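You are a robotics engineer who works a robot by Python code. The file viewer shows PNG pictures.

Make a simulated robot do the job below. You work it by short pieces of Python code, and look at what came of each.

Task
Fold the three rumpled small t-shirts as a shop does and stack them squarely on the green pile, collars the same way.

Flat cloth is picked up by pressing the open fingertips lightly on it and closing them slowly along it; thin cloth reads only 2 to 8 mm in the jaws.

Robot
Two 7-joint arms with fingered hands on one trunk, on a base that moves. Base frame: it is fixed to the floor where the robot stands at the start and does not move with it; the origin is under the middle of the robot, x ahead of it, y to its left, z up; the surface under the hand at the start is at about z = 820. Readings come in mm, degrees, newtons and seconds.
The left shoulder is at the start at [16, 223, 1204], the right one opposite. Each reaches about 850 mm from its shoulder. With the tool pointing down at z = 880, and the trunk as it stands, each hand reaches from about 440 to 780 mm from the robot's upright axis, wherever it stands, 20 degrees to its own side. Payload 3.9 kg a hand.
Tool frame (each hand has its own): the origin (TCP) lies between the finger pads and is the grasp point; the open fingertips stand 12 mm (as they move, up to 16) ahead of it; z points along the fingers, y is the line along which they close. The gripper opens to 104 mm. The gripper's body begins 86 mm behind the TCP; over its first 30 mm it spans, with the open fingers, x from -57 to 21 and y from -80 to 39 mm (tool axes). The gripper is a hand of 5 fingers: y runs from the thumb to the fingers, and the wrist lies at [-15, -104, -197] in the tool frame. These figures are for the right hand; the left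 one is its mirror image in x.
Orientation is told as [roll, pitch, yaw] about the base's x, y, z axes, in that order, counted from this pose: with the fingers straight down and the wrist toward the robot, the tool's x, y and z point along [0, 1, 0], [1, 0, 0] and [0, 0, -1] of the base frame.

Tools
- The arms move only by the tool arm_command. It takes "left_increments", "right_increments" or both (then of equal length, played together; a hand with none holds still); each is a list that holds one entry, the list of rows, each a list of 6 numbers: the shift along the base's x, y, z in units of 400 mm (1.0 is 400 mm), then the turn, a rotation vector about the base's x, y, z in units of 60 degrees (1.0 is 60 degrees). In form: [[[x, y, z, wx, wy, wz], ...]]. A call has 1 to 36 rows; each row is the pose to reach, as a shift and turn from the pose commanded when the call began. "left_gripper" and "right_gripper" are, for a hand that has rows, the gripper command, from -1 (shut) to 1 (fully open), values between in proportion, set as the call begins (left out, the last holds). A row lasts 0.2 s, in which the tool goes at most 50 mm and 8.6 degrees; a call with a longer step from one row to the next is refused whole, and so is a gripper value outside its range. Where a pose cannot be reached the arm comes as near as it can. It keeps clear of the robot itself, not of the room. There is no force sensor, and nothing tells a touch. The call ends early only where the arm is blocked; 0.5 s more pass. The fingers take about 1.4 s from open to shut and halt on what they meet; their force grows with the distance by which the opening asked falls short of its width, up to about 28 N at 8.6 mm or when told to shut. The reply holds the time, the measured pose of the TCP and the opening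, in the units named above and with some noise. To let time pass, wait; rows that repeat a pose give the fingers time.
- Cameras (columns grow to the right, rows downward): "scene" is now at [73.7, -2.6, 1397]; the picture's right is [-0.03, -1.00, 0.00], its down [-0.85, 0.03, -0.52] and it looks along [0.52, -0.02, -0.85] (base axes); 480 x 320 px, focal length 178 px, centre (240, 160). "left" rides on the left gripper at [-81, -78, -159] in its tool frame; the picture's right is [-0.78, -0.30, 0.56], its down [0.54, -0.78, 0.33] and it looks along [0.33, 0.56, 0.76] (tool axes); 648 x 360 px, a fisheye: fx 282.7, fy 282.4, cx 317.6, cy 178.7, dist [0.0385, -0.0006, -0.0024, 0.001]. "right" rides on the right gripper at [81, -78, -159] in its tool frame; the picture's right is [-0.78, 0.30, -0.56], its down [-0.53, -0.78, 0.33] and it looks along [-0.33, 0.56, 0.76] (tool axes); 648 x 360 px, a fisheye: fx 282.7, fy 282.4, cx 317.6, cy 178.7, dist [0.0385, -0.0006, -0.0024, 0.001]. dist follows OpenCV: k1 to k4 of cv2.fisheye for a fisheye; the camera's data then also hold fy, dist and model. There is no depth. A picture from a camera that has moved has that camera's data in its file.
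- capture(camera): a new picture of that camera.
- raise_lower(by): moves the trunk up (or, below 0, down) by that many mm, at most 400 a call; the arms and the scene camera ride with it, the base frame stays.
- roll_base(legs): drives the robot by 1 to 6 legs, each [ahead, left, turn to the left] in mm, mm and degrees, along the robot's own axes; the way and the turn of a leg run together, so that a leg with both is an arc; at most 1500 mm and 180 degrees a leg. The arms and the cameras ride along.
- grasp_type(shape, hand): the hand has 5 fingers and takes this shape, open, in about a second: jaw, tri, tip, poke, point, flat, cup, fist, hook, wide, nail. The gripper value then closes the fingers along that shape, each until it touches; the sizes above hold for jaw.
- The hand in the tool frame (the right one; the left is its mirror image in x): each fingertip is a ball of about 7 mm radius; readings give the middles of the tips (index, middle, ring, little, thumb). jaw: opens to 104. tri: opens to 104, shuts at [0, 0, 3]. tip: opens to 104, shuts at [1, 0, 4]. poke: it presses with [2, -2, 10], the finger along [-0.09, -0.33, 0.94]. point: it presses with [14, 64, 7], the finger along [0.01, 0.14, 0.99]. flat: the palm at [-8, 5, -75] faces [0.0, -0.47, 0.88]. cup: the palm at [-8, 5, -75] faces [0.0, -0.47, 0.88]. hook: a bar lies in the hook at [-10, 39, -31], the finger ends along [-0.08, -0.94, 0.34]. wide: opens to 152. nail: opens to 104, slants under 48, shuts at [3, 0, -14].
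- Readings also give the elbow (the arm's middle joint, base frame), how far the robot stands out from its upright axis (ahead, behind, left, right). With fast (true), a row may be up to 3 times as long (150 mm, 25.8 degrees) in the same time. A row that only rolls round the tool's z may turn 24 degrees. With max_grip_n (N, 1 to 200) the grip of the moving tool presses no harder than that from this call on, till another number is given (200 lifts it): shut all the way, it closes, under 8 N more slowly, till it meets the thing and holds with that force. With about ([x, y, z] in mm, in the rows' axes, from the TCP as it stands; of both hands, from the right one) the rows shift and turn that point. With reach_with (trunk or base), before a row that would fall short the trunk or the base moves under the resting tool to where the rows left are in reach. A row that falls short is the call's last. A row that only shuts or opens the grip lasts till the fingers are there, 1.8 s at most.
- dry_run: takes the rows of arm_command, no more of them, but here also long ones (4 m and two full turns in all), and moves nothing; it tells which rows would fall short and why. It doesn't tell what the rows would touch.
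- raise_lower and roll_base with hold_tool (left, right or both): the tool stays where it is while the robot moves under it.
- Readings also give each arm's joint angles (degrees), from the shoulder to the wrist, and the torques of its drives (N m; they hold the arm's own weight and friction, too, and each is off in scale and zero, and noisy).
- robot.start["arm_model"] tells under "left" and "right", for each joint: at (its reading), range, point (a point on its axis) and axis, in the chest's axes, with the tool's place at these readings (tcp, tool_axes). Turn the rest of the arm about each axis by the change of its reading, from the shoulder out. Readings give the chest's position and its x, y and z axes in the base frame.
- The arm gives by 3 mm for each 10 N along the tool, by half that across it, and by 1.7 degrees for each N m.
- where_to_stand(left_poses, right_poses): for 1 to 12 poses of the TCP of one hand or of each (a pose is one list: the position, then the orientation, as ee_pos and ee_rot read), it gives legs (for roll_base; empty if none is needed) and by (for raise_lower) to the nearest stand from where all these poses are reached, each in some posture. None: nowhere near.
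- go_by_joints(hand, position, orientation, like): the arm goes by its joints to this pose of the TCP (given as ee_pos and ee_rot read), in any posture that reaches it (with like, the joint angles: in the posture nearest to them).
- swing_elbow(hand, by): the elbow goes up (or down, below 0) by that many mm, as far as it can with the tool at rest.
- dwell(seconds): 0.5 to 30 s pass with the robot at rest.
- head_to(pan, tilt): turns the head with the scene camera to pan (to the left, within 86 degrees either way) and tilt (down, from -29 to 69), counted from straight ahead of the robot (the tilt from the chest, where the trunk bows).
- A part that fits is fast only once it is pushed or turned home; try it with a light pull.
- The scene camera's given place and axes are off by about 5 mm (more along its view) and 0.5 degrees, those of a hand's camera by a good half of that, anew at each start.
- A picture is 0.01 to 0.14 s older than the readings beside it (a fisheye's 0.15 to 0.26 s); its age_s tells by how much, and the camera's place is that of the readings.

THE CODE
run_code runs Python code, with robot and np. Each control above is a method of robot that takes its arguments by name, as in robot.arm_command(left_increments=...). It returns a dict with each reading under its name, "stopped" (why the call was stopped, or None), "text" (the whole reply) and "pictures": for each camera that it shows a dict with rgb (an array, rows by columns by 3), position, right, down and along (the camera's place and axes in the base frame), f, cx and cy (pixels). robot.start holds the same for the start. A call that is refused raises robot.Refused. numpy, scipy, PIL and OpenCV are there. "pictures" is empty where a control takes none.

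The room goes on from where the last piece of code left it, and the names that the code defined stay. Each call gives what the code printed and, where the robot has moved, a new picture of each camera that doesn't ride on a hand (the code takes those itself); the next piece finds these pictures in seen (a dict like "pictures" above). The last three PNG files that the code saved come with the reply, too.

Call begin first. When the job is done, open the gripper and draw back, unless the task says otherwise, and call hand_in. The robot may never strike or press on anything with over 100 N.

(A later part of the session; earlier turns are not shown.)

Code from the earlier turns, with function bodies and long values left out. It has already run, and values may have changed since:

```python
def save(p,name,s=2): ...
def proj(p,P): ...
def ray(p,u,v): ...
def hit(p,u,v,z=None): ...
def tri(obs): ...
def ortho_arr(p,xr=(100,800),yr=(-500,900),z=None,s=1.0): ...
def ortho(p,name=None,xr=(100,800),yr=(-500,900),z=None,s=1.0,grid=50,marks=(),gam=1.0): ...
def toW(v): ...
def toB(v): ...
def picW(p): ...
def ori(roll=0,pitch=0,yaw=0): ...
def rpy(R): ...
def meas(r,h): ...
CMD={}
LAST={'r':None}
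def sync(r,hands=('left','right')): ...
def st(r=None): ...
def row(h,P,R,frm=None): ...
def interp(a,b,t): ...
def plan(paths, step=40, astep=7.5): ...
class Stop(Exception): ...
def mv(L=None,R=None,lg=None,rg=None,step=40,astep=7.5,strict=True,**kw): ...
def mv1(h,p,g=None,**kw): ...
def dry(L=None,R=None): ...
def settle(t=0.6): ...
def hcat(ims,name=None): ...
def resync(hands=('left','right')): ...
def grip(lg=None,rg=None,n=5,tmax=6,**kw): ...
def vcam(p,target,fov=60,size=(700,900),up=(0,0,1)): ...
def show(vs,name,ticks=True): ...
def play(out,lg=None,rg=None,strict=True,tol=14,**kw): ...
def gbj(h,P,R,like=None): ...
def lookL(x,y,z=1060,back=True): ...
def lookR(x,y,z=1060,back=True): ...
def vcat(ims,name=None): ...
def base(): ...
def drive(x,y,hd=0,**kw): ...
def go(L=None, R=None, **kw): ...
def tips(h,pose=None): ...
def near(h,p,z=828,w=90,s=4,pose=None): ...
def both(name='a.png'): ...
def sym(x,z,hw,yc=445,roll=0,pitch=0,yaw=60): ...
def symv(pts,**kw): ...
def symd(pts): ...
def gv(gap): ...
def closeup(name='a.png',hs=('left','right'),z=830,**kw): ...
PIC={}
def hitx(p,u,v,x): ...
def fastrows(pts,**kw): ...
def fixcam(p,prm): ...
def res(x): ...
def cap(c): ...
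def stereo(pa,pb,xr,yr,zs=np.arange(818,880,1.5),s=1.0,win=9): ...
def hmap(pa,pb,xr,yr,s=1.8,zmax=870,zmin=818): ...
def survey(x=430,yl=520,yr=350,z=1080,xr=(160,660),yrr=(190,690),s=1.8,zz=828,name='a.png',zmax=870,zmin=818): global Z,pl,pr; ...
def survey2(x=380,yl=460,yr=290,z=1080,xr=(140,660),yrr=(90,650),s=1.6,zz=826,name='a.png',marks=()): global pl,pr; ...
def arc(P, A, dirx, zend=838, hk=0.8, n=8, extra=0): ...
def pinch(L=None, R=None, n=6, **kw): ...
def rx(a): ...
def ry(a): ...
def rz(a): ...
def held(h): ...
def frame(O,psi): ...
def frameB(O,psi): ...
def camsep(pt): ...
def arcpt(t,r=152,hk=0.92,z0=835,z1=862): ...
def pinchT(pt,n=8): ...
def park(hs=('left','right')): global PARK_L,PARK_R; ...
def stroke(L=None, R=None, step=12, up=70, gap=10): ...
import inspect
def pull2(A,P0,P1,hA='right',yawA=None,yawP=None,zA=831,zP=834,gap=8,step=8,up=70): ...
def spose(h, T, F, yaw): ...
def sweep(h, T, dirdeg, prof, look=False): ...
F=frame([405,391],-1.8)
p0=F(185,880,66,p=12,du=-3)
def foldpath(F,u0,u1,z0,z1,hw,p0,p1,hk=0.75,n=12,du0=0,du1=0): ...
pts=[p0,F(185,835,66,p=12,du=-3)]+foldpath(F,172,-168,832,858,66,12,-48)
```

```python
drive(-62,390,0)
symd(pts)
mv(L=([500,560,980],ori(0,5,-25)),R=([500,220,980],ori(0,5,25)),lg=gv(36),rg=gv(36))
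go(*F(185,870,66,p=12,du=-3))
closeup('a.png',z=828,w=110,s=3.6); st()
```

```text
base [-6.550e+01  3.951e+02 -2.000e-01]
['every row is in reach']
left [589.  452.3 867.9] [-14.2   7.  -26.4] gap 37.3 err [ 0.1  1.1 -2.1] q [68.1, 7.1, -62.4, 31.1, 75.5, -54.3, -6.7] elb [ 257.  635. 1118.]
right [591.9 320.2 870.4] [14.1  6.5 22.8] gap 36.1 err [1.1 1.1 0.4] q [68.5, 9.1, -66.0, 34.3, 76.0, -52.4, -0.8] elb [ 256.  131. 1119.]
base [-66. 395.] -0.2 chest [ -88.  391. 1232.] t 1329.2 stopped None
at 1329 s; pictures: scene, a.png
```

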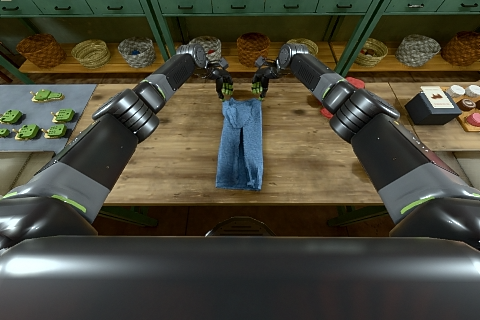

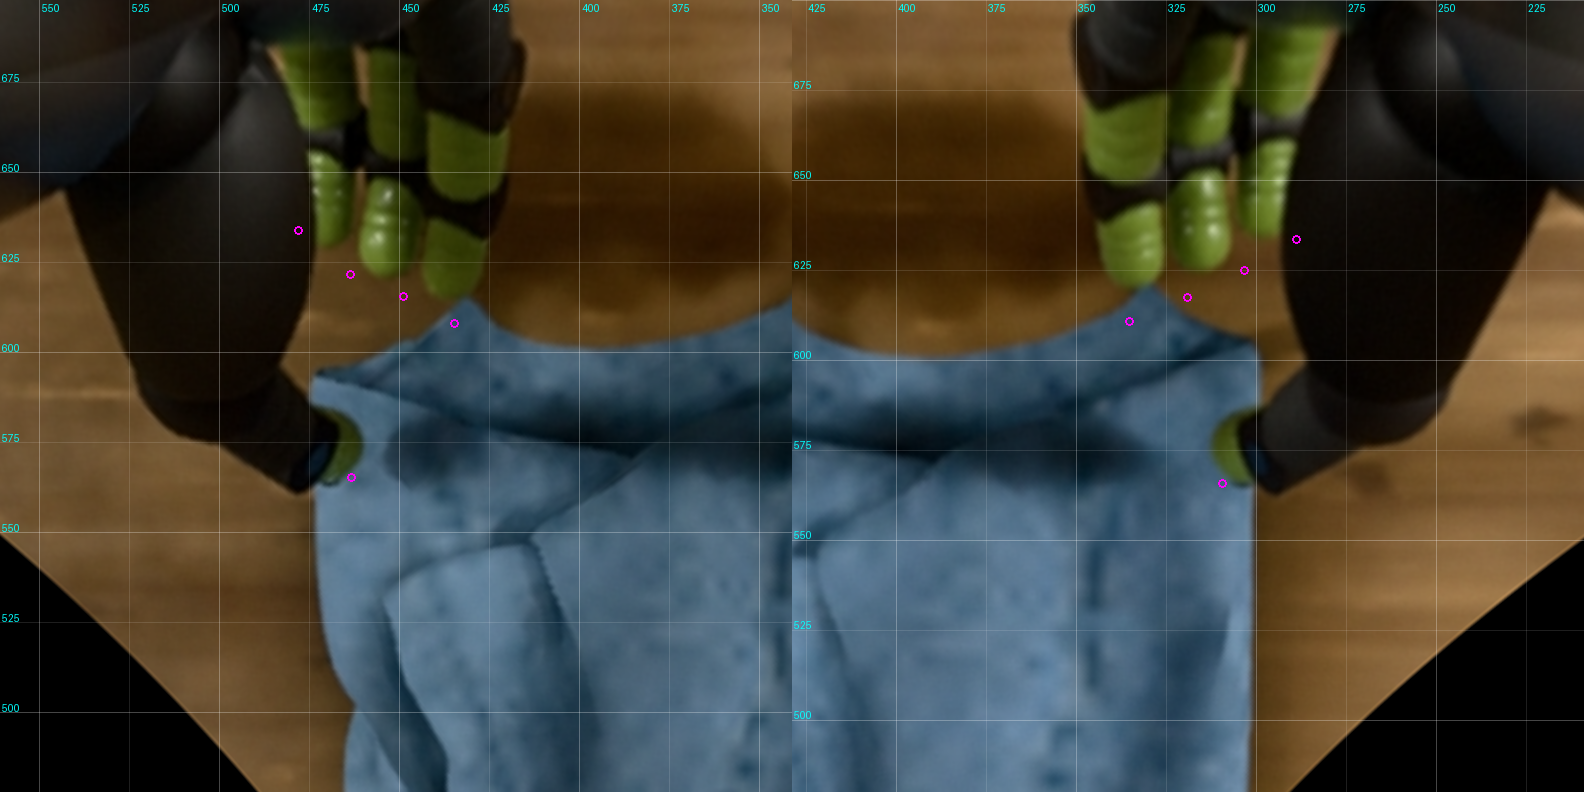

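```python
mv(*F(187,835,63,p=12,du=-2),step=10); settle(0.5); st()
pinchT(F(177,832,66,p=12,du=-2),n=5)
print(held('left'),held('right'))
mv(*F(175,862,66,p=8,du=-2),step=8)
closeup('a.png',z=840,w=110,s=3.6); print(held('left'),held('right')); st()
show([vcam(PIC['left'],CMD['right'][0]+[0,20,-10],55,(800,600)),vcam(PIC['right'],CMD['left'][0]+[0,-20,-10],55,(800,600))],'b.png')
```

```text
left [594.6 448.9 837.1] [-13.7   6.  -26.4] gap 36.7 err [2.7 0.7 2.1] q [72.2, -6.2, -57.0, 0.3, 82.9, -48.5, -28.6] elb [ 264.  559. 1139.]
right [596.6 321.9 838.3] [13.7  6.5 22.8] gap 36.1 err [ 4.6 -0.2  3.3] q [68.6, 1.0, -62.9, 17.0, 78.9, -48.6, -13.0] elb [ 254.  176. 1120.]
base [-66. 395.] -0.2 chest [ -90.  391. 1233.] t 1330.9 stopped None
gaps 0.1 0.0 t 1333.8
12.6 12.9
14.0 11.7
left [579.6 455.  858.3] [-12.4   3.1 -26.3] gap 0.1 err [-0.4  3.4 -3.7] q [64.1, 12.7, -64.2, 43.7, 71.1, -50.0, -0.1] elb [ 245.  669. 1099.]
right [582.9 318.1 862.4] [12.4  3.4 22.6] gap 0.0 err [ 3.1 -1.4  0.4] q [65.9, 14.1, -69.1, 45.1, 72.2, -48.3, 6.0] elb [ 246.  104. 1107.]
base [-66. 395.] -0.2 chest [ -87.  391. 1233.] t 1335.7 stopped None
at 1336 s; pictures: scene, a.png, b.png
```

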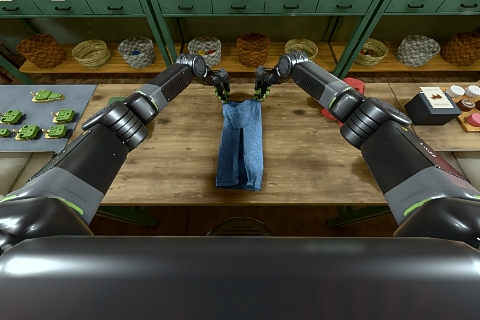

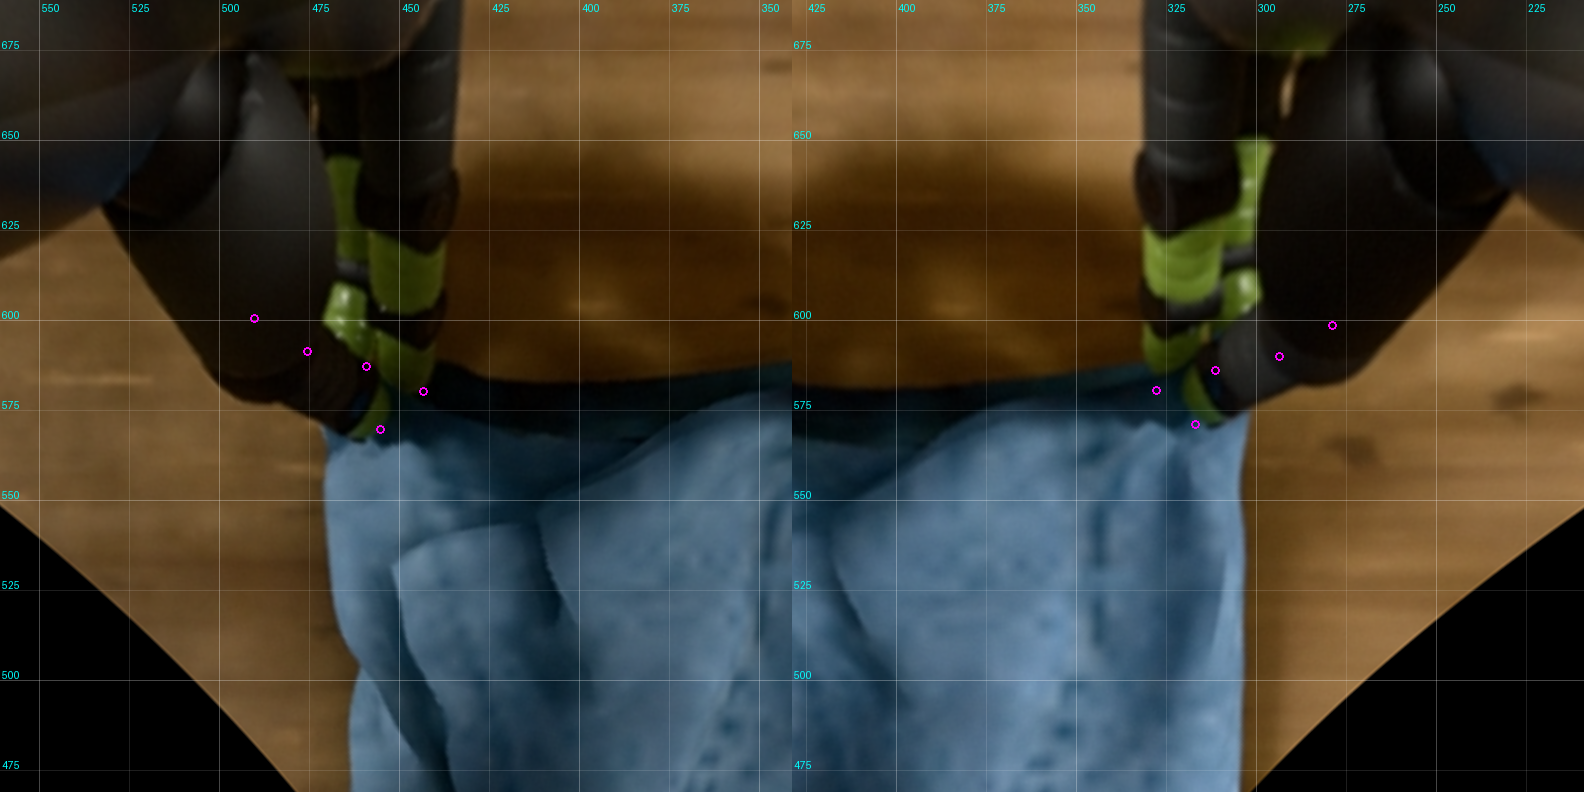

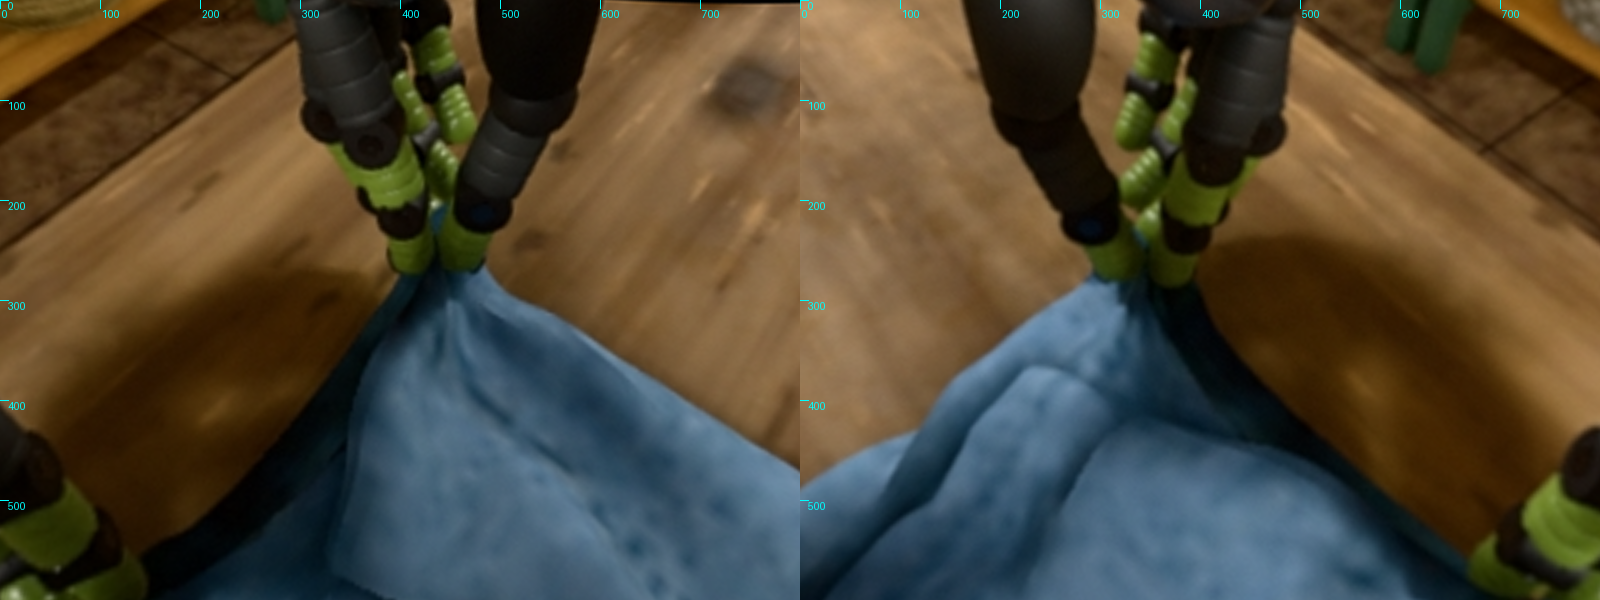

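```python
pts=foldpath(F,175,-166,850,864,67,8,-45,hk=0.72,du0=-2,du1=0)
symd(pts)
symv(pts,step=35); settle(0.8)
print(held('left'),held('right')); st()
PIC['left']=cap('left'); PIC['right']=cap('right')
hcat([ortho(PIC[h],None,xr=(140,480),yr=(250,540),z=835,s=2.4) for h in ('left','right')],'a.png')
show([vcam(PIC['left'],CMD['right'][0]+[20,20,-10],60,(800,600)),vcam(PIC['right'],CMD['left'][0]+[20,-20,-10],60,(800,600))],'b.png')
p=cap('scene'); ortho(p,'c.png',xr=(100,560),yr=(200,600),z=835,s=1.8)
```

```text
['every row is in reach']
11.9 11.7
left [244.8 465.5 861.5] [ 15.  -43.9 -36.8] gap 0.1 err [ 3.6  2.3 -2.5] q [4.7, 48.1, -72.6, 125.3, -70.9, -49.7, 85.7] elb [ -28.  842. 1003.]
right [241.3 324.8 865. ] [-14.8 -44.1  33. ] gap 0.0 err [ 4.4 -4.4  1. ] q [16.5, 45.6, -87.6, 125.5, -67.9, -63.2, 85.7] elb [ 13. -51. 999.]
base [-66. 395.] -0.2 chest [ -92.  391. 1233.] t 1341.7 stopped None
at 1342 s; pictures: scene, a.png, b.png, c.png
```

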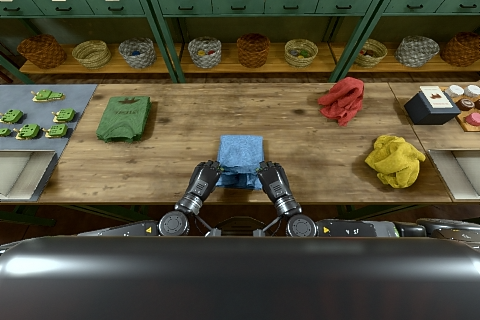

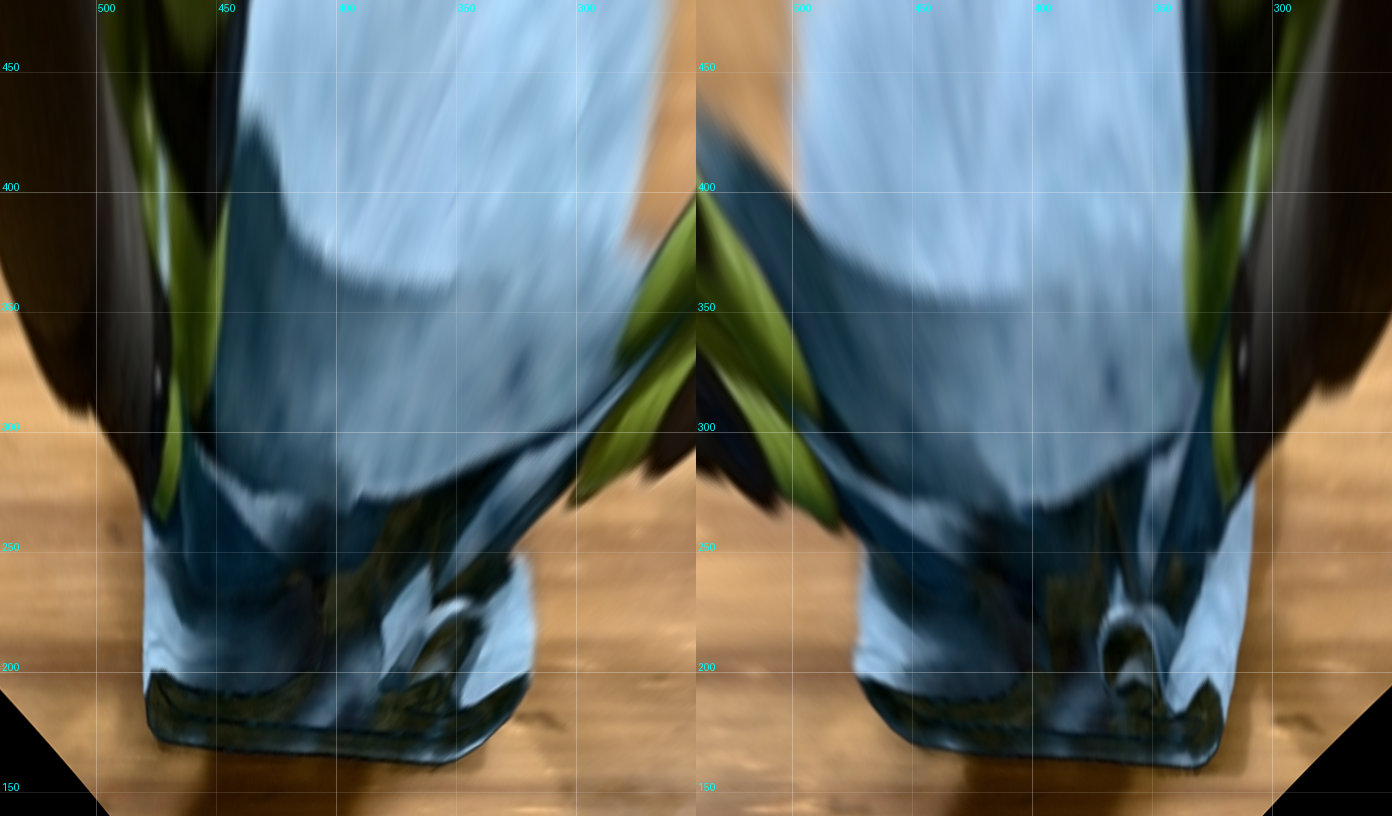

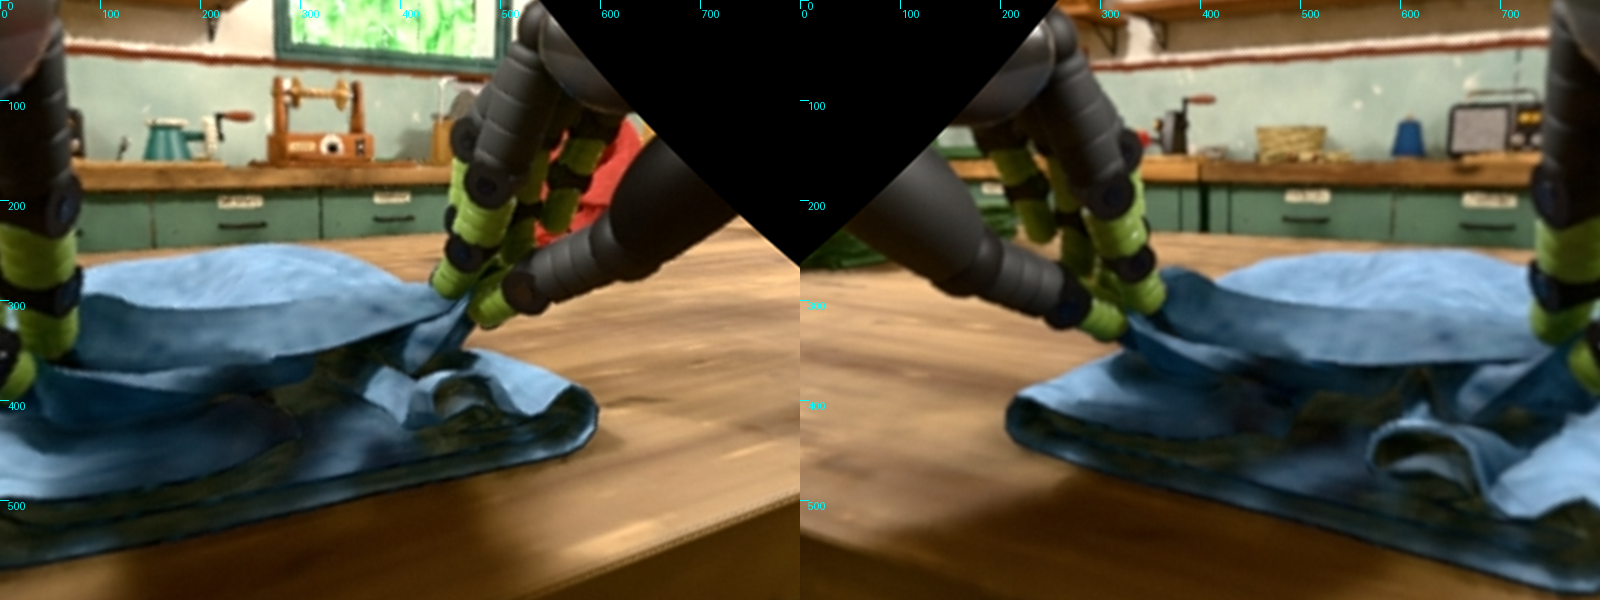

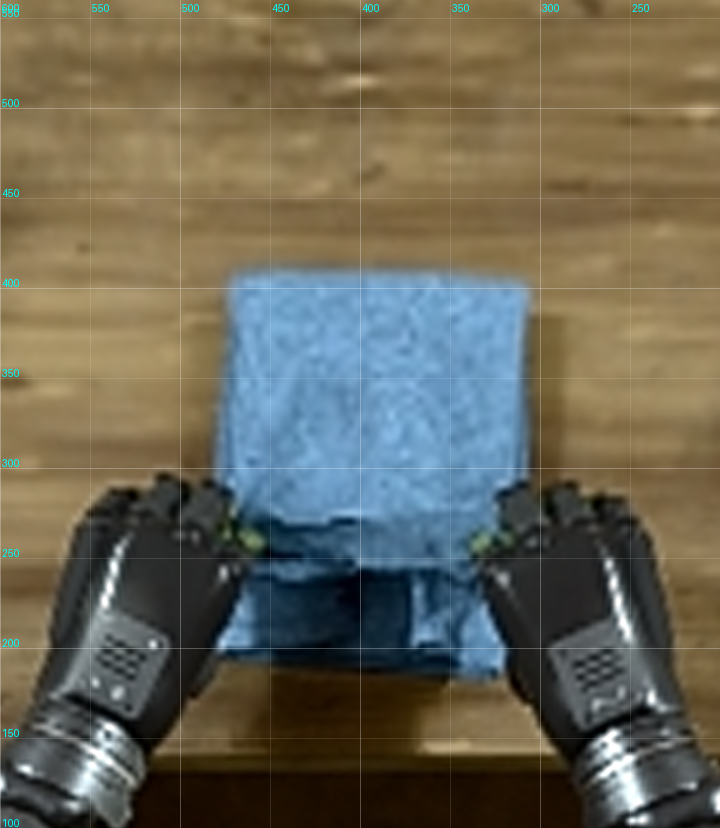

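```python
symv([F(-177,858,67,p=-45)],step=6)
mv(*F(-179,862,67,p=-45),lg=gv(14),rg=gv(14)); settle(0.5); grip(gv(16),gv(16),n=2)
symv([F(-200,862,67,p=-45),F(-225,872,69,p=-45),F(-225,900,72,p=-42)],step=8)
PIC['left']=cap('left'); PIC['right']=cap('right')
show([vcam(PIC['left'],[250,390,835],60,(800,600)),vcam(PIC['right'],[250,390,835],60,(800,600))],'b.png')
symv([F(-100,980,120,p=-15)])
park()
survey(x=330,yl=480,yr=310,z=1060,xr=(140,460),yrr=(260,530),s=2.6,zz=838,zmax=880)
```

```text
gaps 16.0 14.6 t 1345.1
NOTE ["right hand out of reach, approached as far as the arm can: row 7 (row 7: the arm would meet the robot's body; short by 10.0 mm and 0.0 degrees)"]
STOPPED:  left off by 30 mm 3 deg right off by 32 mm 3 deg
left [182.8 467.7 870.2] [ 15.1 -43.9 -36.8] gap 16.0 err [0. 0. 0.] q [-3.5, 50.4, -75.7, 130.1, -80.1, -54.5, 85.7] elb [ -59.  855. 1009.]
right [189.4 327.8 870.3] [-14.8 -44.2  33. ] gap 14.6 err [0. 0. 0.] q [10.9, 46.0, -91.6, 129.0, -75.1, -68.0, 83.9] elb [-10. -53. 996.]
base [-66. 395.] -0.2 chest [ -93.  391. 1233.] t 1346.8 stopped None
Traceback (most recent call last):
  File "code140", line 3, in <module>
    symv([F(-200,862,67,p=-45),F(-225,872,69,p=-45),F(-225,900,72,p=-42)],step=8)
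    ~~~~^^^^^^^^^^^^^^^^^^^^^^^^^^^^^^^^^^^^^^^^^^^^^^^^^^^^^^^^^^^^^^^^^^^^^^^^^
  File "code28", line 5, in symv
    return mv(L=[p[0] for p in pts],R=[p[1] for p in pts],**kw)
  File "code6", line 74, in mv
    return play(plan(paths,step,astep),lg,rg,strict,**kw)
  File "code21", line 22, in play
    if strict: st(r); raise Stop(bad)
                      ^^^^^^^^^^^^^^^
Stop:  left off by 30 mm 3 deg right off by 32 mm 3 deg
at 1347 s; pictures: scene
```

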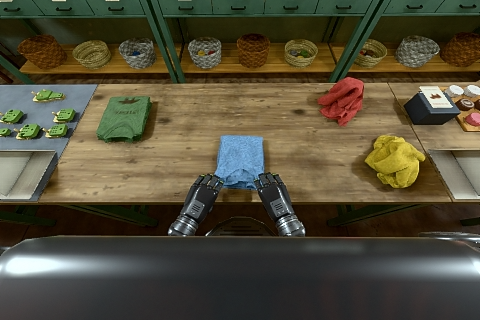

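```python
mv(L=(CMD['left'][0]+[8,6,35],None),R=(CMD['right'][0]+[8,-6,35],None),strict=False,step=10)
PIC['left']=cap('left'); PIC['right']=cap('right')
show([vcam(PIC['left'],[250,390,835],60,(800,600)),vcam(PIC['right'],[250,390,835],60,(800,600))],'b.png')
symv([F(-150,950,90,p=-35),F(-50,1000,140,p=-10)])
drive(-130,393,0)
park()
survey(x=330,yl=480,yr=310,z=1060,xr=(140,460),yrr=(260,530),s=2.6,zz=838,zmax=880)
```

```text
NOTE ['left hand out of reach, approached as far as the arm can: row 3 (row 3: joint 4 at its end (1 is at the shoulder); short by 18.0 mm and 2.0 degrees)', 'right hand out of reach, approached as far as the arm can: row 3 (row 3: joint 4 at its end (1 is at the shoulder); short by 13.0 mm and 2.0 degrees)']
STOPPED:  left off by 137 mm 27 deg right off by 133 mm 27 deg
left [246.1 485.8 939.7] [  9.1 -37.6 -33.4] gap 16.4 err [0. 0. 0.] q [11.1, 56.6, -68.4, 143.7, -41.8, -53.9, 69.3] elb [  -7.  880. 1044.]
right [246.9 309.9 940.6] [ -9.2 -37.   29.8] gap 14.6 err [0. 0. 0.] q [23.8, 51.8, -82.1, 143.8, -41.6, -66.5, 71.0] elb [  32.  -78. 1033.]
base [-66. 395.] -0.2 chest [ -92.  392. 1232.] t 1349.2 stopped None
Traceback (most recent call last):
  File "code141", line 4, in <module>
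    symv([F(-150,950,90,p=-35),F(-50,1000,140,p=-10)])
    ~~~~^^^^^^^^^^^^^^^^^^^^^^^^^^^^^^^^^^^^^^^^^^^^^^
  File "code28", line 5, in symv
    return mv(L=[p[0] for p in pts],R=[p[1] for p in pts],**kw)
  File "code6", line 74, in mv
    return play(plan(paths,step,astep),lg,rg,strict,**kw)
  File "code21", line 22, in play
    if strict: st(r); raise Stop(bad)
                      ^^^^^^^^^^^^^^^
Stop:  left off by 137 mm 27 deg right off by 133 mm 27 deg
at 1349 s; pictures: scene, b.png
```

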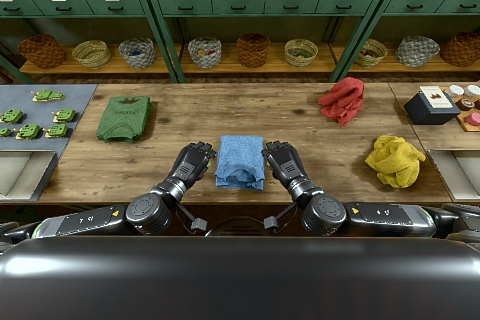

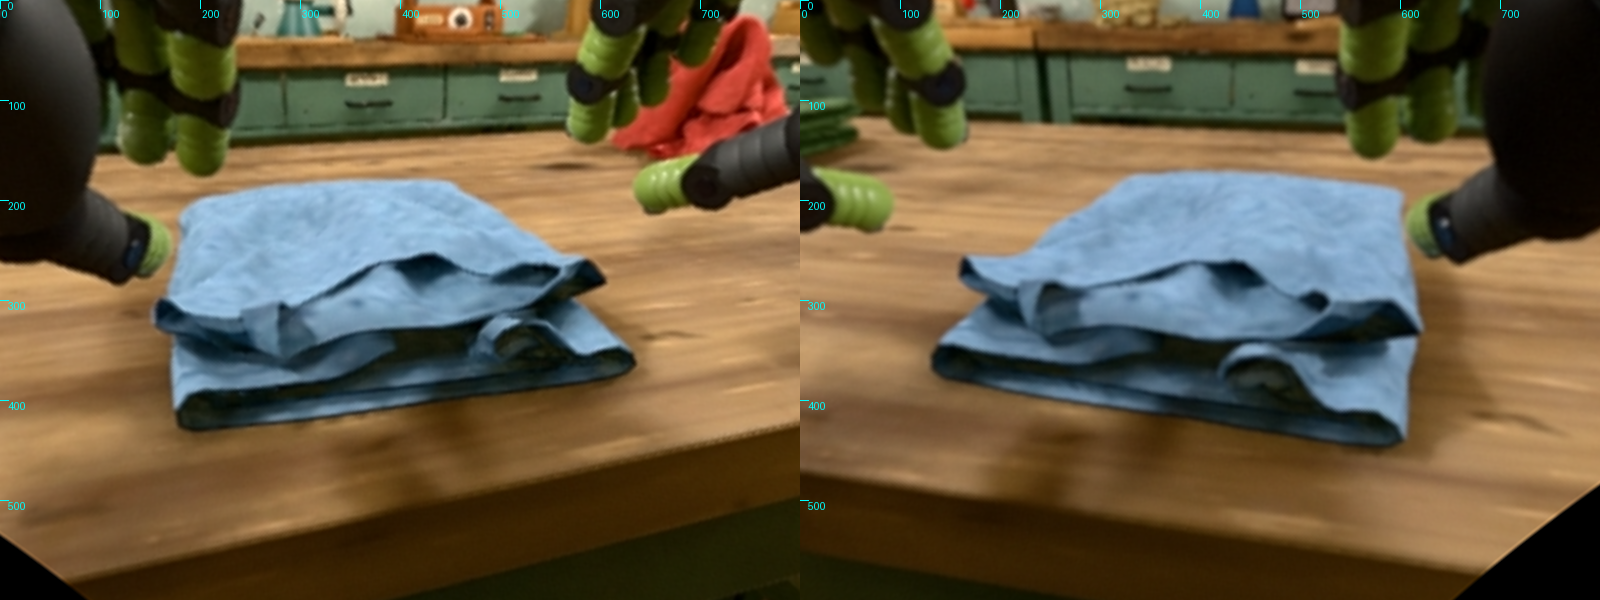

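```python
drive(-140,393,0)
mv(L=([330,520,960],ori(0,-20,-25)),R=([330,270,960],ori(0,-20,25)),strict=False)
park()
survey(x=330,yl=480,yr=310,z=1060,xr=(140,460),yrr=(260,530),s=2.6,zz=838,zmax=880)
st()
```

```text
base [-1.381e+02  3.899e+02 -3.000e-01]
left [ 315.9  709.2 1120.1] [-0.2  0.  -9.8] gap 16.4 err [ 3.9 -0.8  0.1] q [71.2, 71.9, -51.2, 115.1, 74.4, -78.9, 30.6] elb [  -9.  915. 1208.]
right [ 313.1   72.8 1118.3] [ 0.2  0.  10.1] gap 14.6 err [ 1.1  2.9 -1.7] q [78.4, 72.3, -60.1, 115.6, 75.4, -76.5, 32.0] elb [ -11. -144. 1222.]
base [-138.  390.] -0.3 chest [-162.  389. 1235.] t 1363.6 stopped None
at 1364 s; pictures: scene, a.png
```

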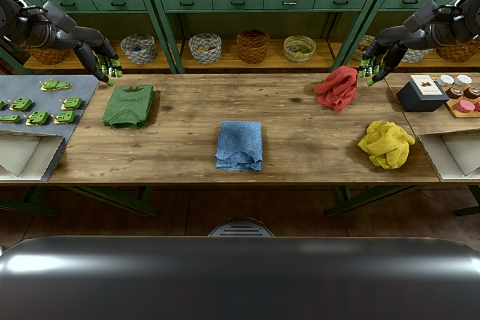

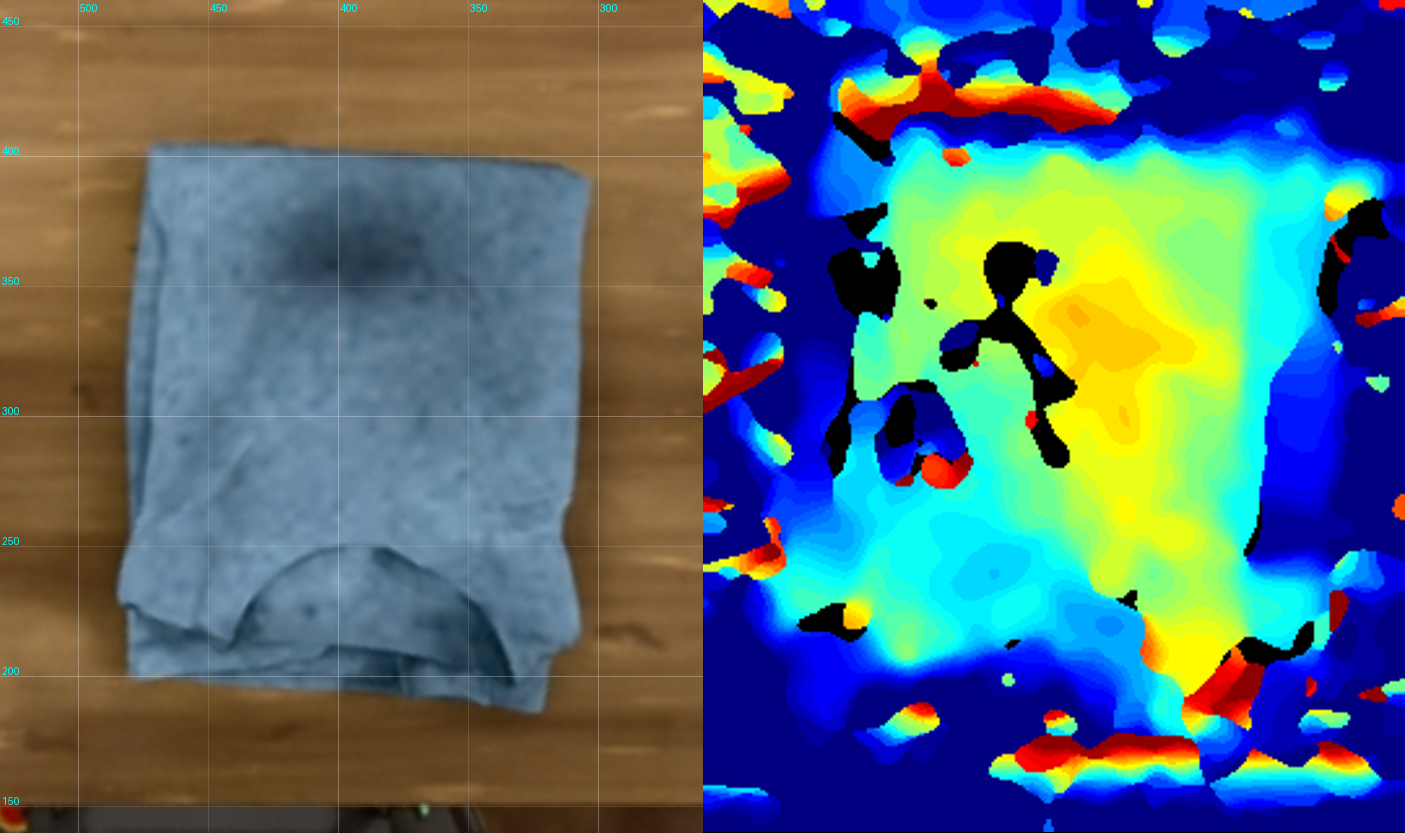

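```python
drive(-237,393,0)
Fa=frame([268,394],-3); Fb=frame([162,394],0)
mv(L=([300,560,980],ori(0,0,-25)),R=([300,230,980],ori(0,0,25)),lg=gv(10),rg=gv(10))
print(camsep(Fa(0,845,56)))
symd([Fa(0,900,56),Fa(0,845,56),Fb(0,845,56),Fb(0,900,56)])
go(*Fa(0,890,56)); mv(*Fa(0,844,56),step=10); settle(0.5); st()
mv(*Fb(0,844,56),step=8); settle(0.5); st()
mv(*Fb(0,920,56),step=15)
settle(); pl=cap('left'); pr=cap('right')
hcat([ortho(p,None,xr=(60,340),yr=(270,520),z=838,s=2.8) for p in (pl,pr)],'a.png')
```

```text
base [-236.3  391.4    0. ]
88
['every row is in reach']
left [272.7 452.3 845.3] [ -8.9  -4.  -27.6] gap 10.1 err [1.8 2.4 1.3] q [48.2, 32.7, -66.8, 92.0, 42.9, -48.4, 32.3] elb [ -10.  778. 1050.]
right [264.1 337.7 845.4] [ 9.  -4.4 21.8] gap 10.7 err [-1.  -0.3  1.4] q [51.7, 33.7, -74.4, 95.8, 34.6, -49.1, 49.3] elb [  -0.    3. 1064.]
base [-236.  391.] -0.1 chest [-264.  391. 1235.] t 1372.3 stopped None
left [165.  451.7 843.2] [ -8.8  -4.5 -24.5] gap 5.4 err [ 3.   1.7 -0.8] q [36.1, 40.0, -65.8, 115.2, 24.7, -57.1, 49.7] elb [ -63.  811. 1026.]
right [161.9 341.8 843.9] [ 9.1 -4.5 24.7] gap 10.3 err [-0.1  3.8 -0.1] q [43.6, 40.7, -75.7, 115.7, 23.0, -55.4, 58.1] elb [ -41.  -31. 1051.]
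base [-236.  391.] -0.1 chest [-265.  392. 1235.] t 1376.6 stopped None
at 1379 s; pictures: scene, a.png
```

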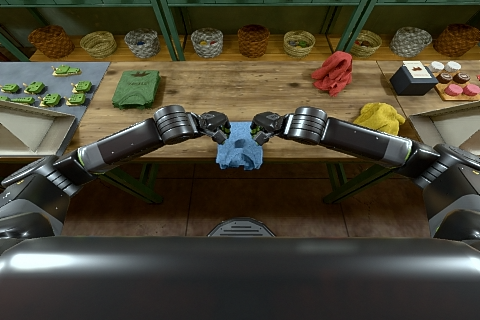

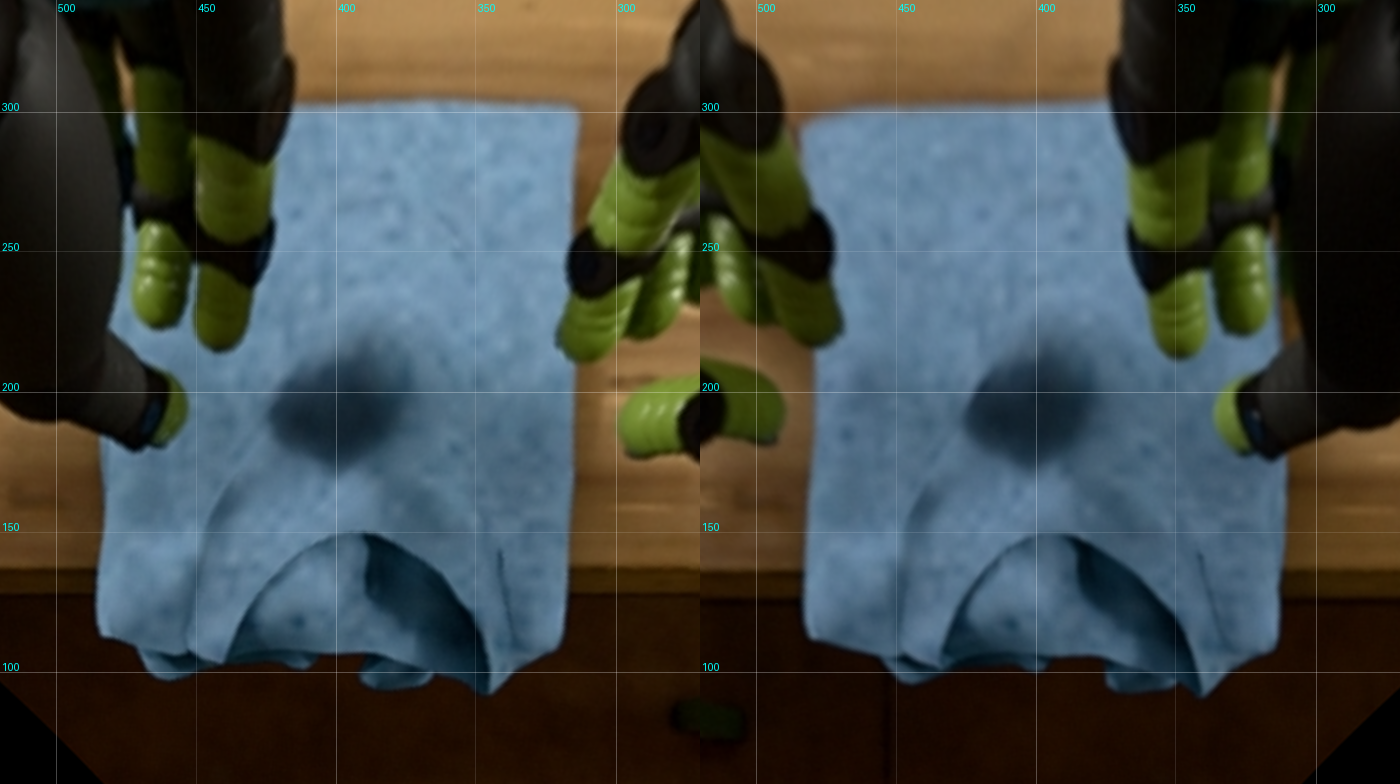

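```python
G=frameB([127,398],0)
pts=[Fb(0,960,90,p=-20),G(-20,930,95,p=-60,yaw=20),G(-70,880,80,p=-85,yaw=20),G(-75,815,60,p=-88,yaw=20)]
print([camsep(p) for p in pts],camsep(G(0,812,54,p=-88,yaw=20)))
symd(pts+[G(0,812,54,p=-88,yaw=20),G(0,834,54,p=-88,yaw=20)])
```

```text
[156, 159, 121, 78] 66
['every row is in reach']
at 1379 s; pictures: scene
```

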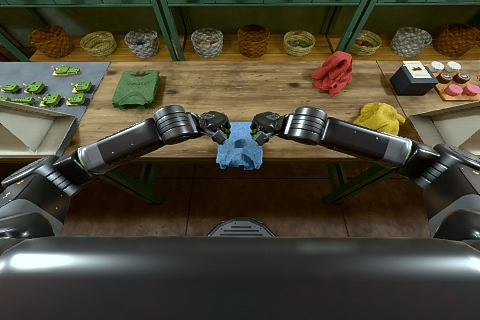

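```python
symv(pts[:3]); grip(1,1); go(*pts[3]); settle()
pl=cap('left'); pr=cap('right'); print(pl['position'],pr['position'])
VL=vcam(pl,[120,398,810],70,(900,600)); VR=vcam(pr,[120,398,810],70,(900,600))
show([VL,VR],'a.png'); st(); print(np.round(tips('left')),np.round(tips('right')))
```

```text
gaps 97.3 98.8 t 1389.0
[-134.64602247  441.55995157  736.07833056] [-131.77770856  359.02387281  735.8528336 ]
left [ 51.9 456.5 814.3] [  3.  -87.9 -22.9] gap 97.2 err [-0.1 -1.5 -0.7] q [-1.8, 24.4, -67.6, 72.5, -136.3, -85.6, 148.3] elb [-227.  734.  928.]
right [ 50.5 337.2 814.9] [ -2.7 -88.1  22.6] gap 98.9 err [-1.5 -0.8 -0.1] q [4.9, 24.5, -79.9, 71.7, -127.7, -90.6, 142.9] elb [-200.   47.  930.]
base [-236.  391.] -0.1 chest [-267.  391. 1235.] t 1391.5 stopped None
[[ 54. 451. 873.]
 [ 61. 465. 874.]
 [ 63. 484. 875.]
 [ 51. 503. 871.]
 [ 50. 458. 756.]] [[ 55. 345. 873.]
 [ 62. 330. 873.]
 [ 64. 313. 875.]
 [ 51. 292. 872.]
 [ 52. 338. 755.]]
at 1392 s; pictures: scene, a.png
```

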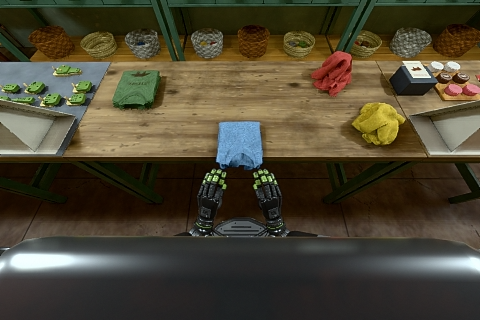

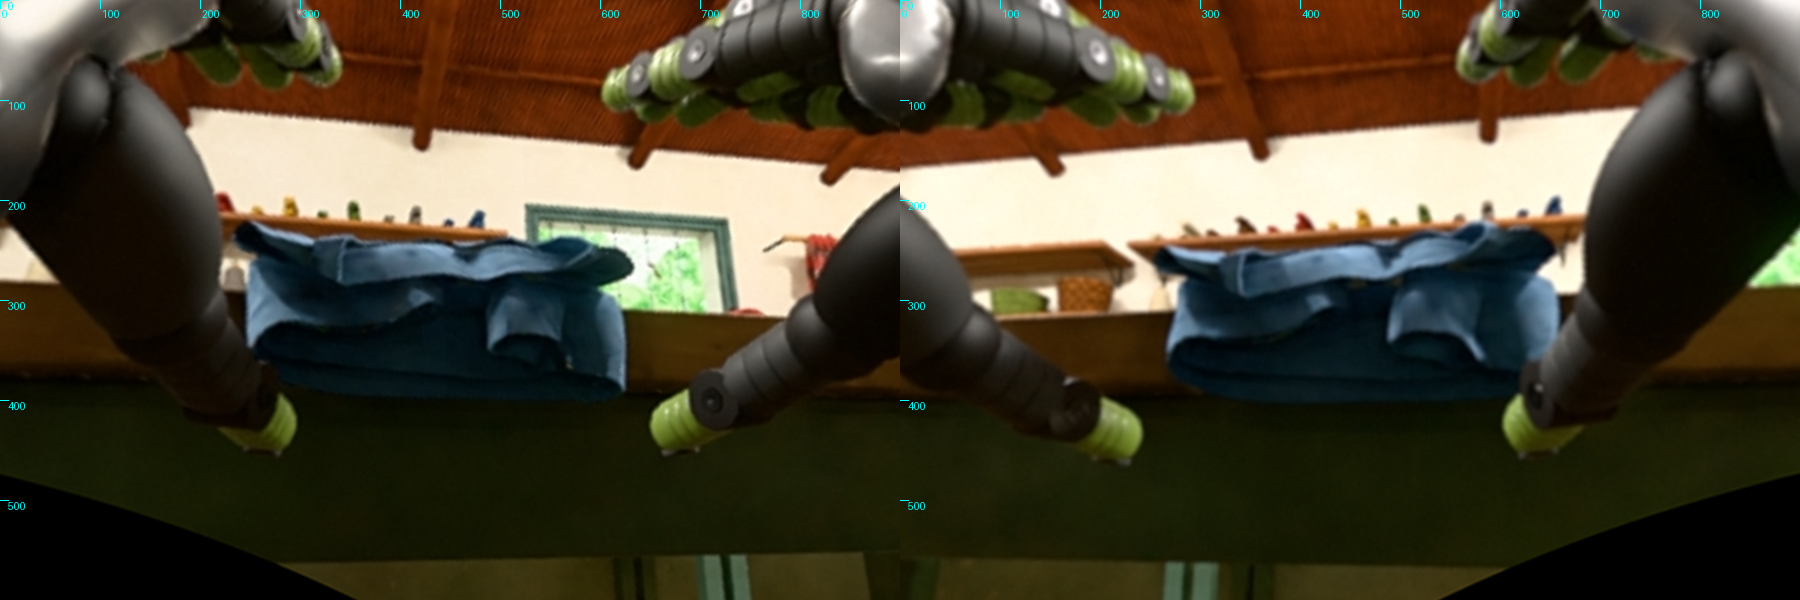

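```python
VL=vcam(pl,[120,398,805],40,(900,500)); VR=vcam(pr,[120,398,805],40,(900,500))
for v in (VL,VR): v['rgb']=(255*(v['rgb']/255.)**0.6).astype(np.uint8)
show([VL,VR],'a.png')
mv(L=([40,560,830],G(0,0,0,p=-88,yaw=55)[0][1]),R=([40,236,830],G(0,0,0,p=-88,yaw=55)[1][1]),strict=False); settle(); st()
pl2=cap('left'); pr2=cap('right'); print(pl2['position'],pr2['position'])
VL2=vcam(pl2,[120,398,805],45,(900,500)); VR2=vcam(pr2,[120,398,805],45,(900,500))
for v in (VL2,VR2): v['rgb']=(255*(v['rgb']/255.)**0.6).astype(np.uint8)
show([VL2,VR2],'b.png')
```

```text
left [ 35.7 560.  828.8] [  1.  -88.2 -55.6] gap 97.2 err [-4.3  0.  -1.2] q [30.1, 44.0, -112.4, 69.1, -129.0, -103.1, 172.8] elb [-109.  827. 1014.]
right [ 38.5 231.9 829.8] [  3.3 -87.9  51.8] gap 102.0 err [-1.5 -4.1 -0.2] q [29.7, 43.5, -110.6, 69.9, -130.0, -100.9, 172.9] elb [-115.  -45. 1013.]
base [-236.  391.] -0.1 chest [-265.  391. 1235.] t 1396.3 stopped None
[-128.19832819  653.7118127   749.84923445] [-123.11144677  143.08494863  750.98456849]
at 1396 s; pictures: scene, a.png, b.png
```

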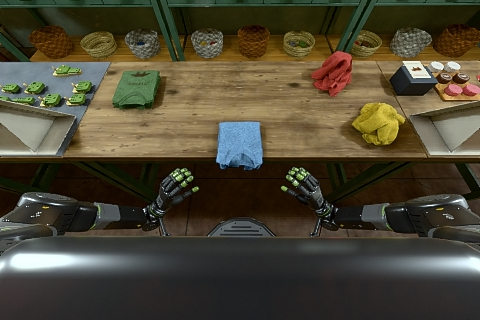

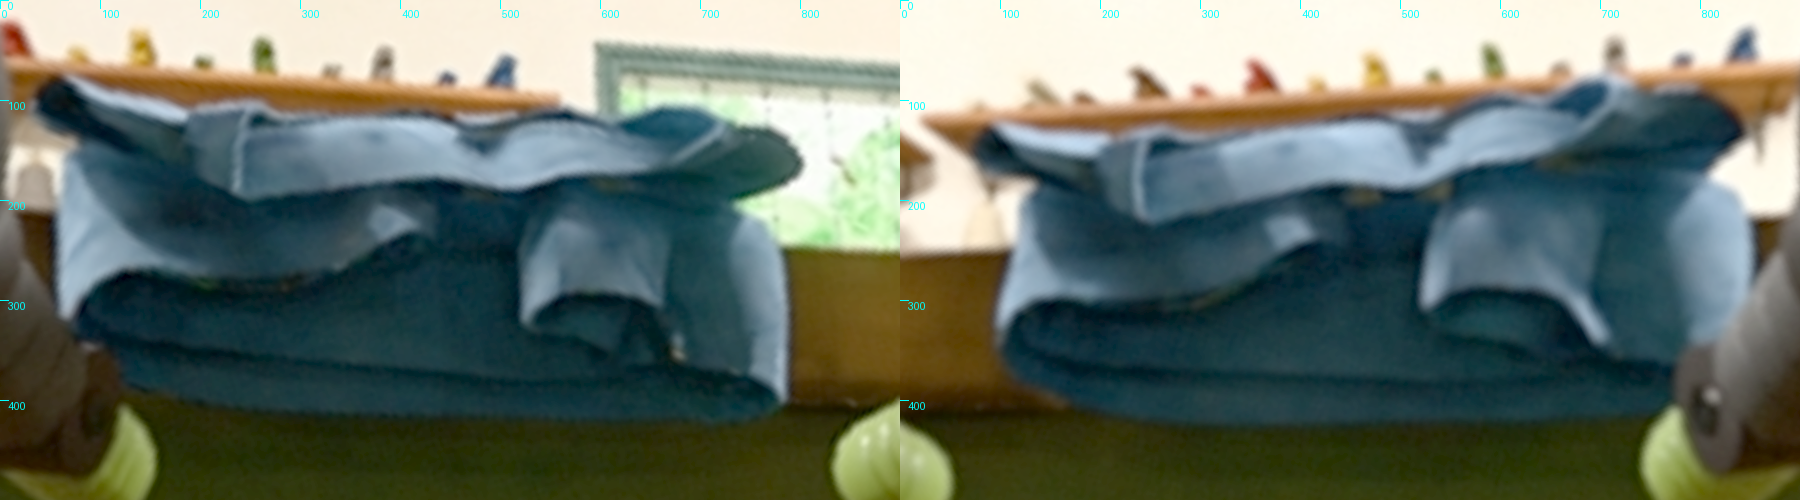

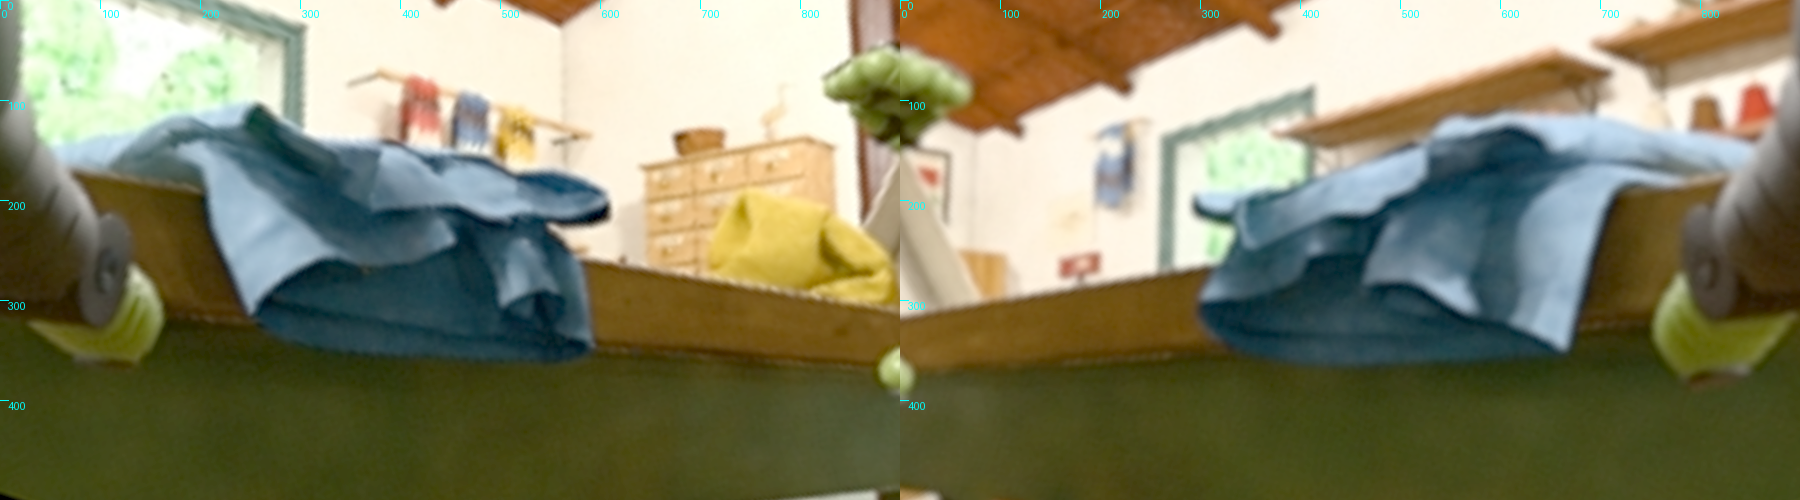

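```python
print('L corner',tri([(VL2,255,315),(VR2,300,300),(VL,72,325),(VR,100,335)]))
print('R corner',tri([(VL2,593,345),(VR2,668,350),(VL,785,398)]))
print('L shoulder',tri([(VL2,255,105),(VR2,297,198),(VL,50,82),(VR,80,130)]))
print('L neck',tri([(VL2,372,208),(VR2,345,248),(VL,240,197),(VR,243,220)]))
for x in (120,130,140,148):
    print(x,hitx(VL,420,414,x).round(),hitx(VL2,440,358,x).round(),hitx(VR2,480,366,x).round())
# table edge: top edge (z=820) seen in these views
for v,u,w in ((VL2,700,277),(VL2,140,178),(VR2,150,292),(VR2,790,182),(VL,850,252)):
    print('edge',hit(v,u,w,820).round())
```

```text
L corner (array([117.88362988, 475.41699682, 786.54763787]), [np.float64(8.652084381574454), np.float64(7.861118466360087), np.float64(1.1248054201552167), np.float64(2.0311816798105062)])
R corner (array([124.26034371, 318.51400999, 773.97210154]), [np.float64(4.241944976870966), np.float64(5.260936977667547), np.float64(2.9648090519482175)])
L shoulder (array([116.18781513, 481.9294026 , 835.59753706]), [np.float64(1.434121472391085), np.float64(2.2262912675001494), np.float64(1.5383588192622464), np.float64(0.48421689443739313)])
L neck (array([110.47936475, 441.98664358, 810.97653199]), [np.float64(0.9505952950839328), np.float64(1.4076499801334306), np.float64(1.3570758902008349), np.float64(0.8885621726729895)])
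120 [120. 404. 769.] [120. 403. 769.] [120. 384. 767.]
130 [130. 403. 771.] [130. 393. 770.] [130. 394. 767.]
140 [140. 401. 772.] [140. 382. 771.] [140. 404. 768.]
148 [148. 400. 773.] [148. 374. 771.] [148. 412. 768.]
edge [159. 177. 820.]
edge [156. 492. 820.]
edge [173. 697. 820.]
edge [169. 302. 820.]
edge [160. 284. 820.]
at 1396 s; pictures: none, as the robot has not moved
```

```python
def TP(tx,tz,gap=104,p=-92,yaw=20,hw=55,yc=398,psi=0):
    g=frameB([0,yc],psi)(0,0,hw,p=p,yaw=yaw); out=[]
    for (P,R),sg in zip(g,(1,-1)):
        T=np.array([tx+P[0],P[1],tz]); out.append((T-R@np.array([0,-(min(gap,101)/2+8),2]),R))
    return tuple(out)
pts=[TP(60,748,hw=70),TP(90,748),TP(141,748),TP(141,760)]
arcp=[TP(133,767),TP(123,776),TP(114,789),TP(108,803),TP(106,812)]
print([camsep(p) for p in pts]); symd(pts+arcp)
```

```text
[97, 67, 67, 67]
['every row is in reach']
at 1398 s; pictures: scene
```

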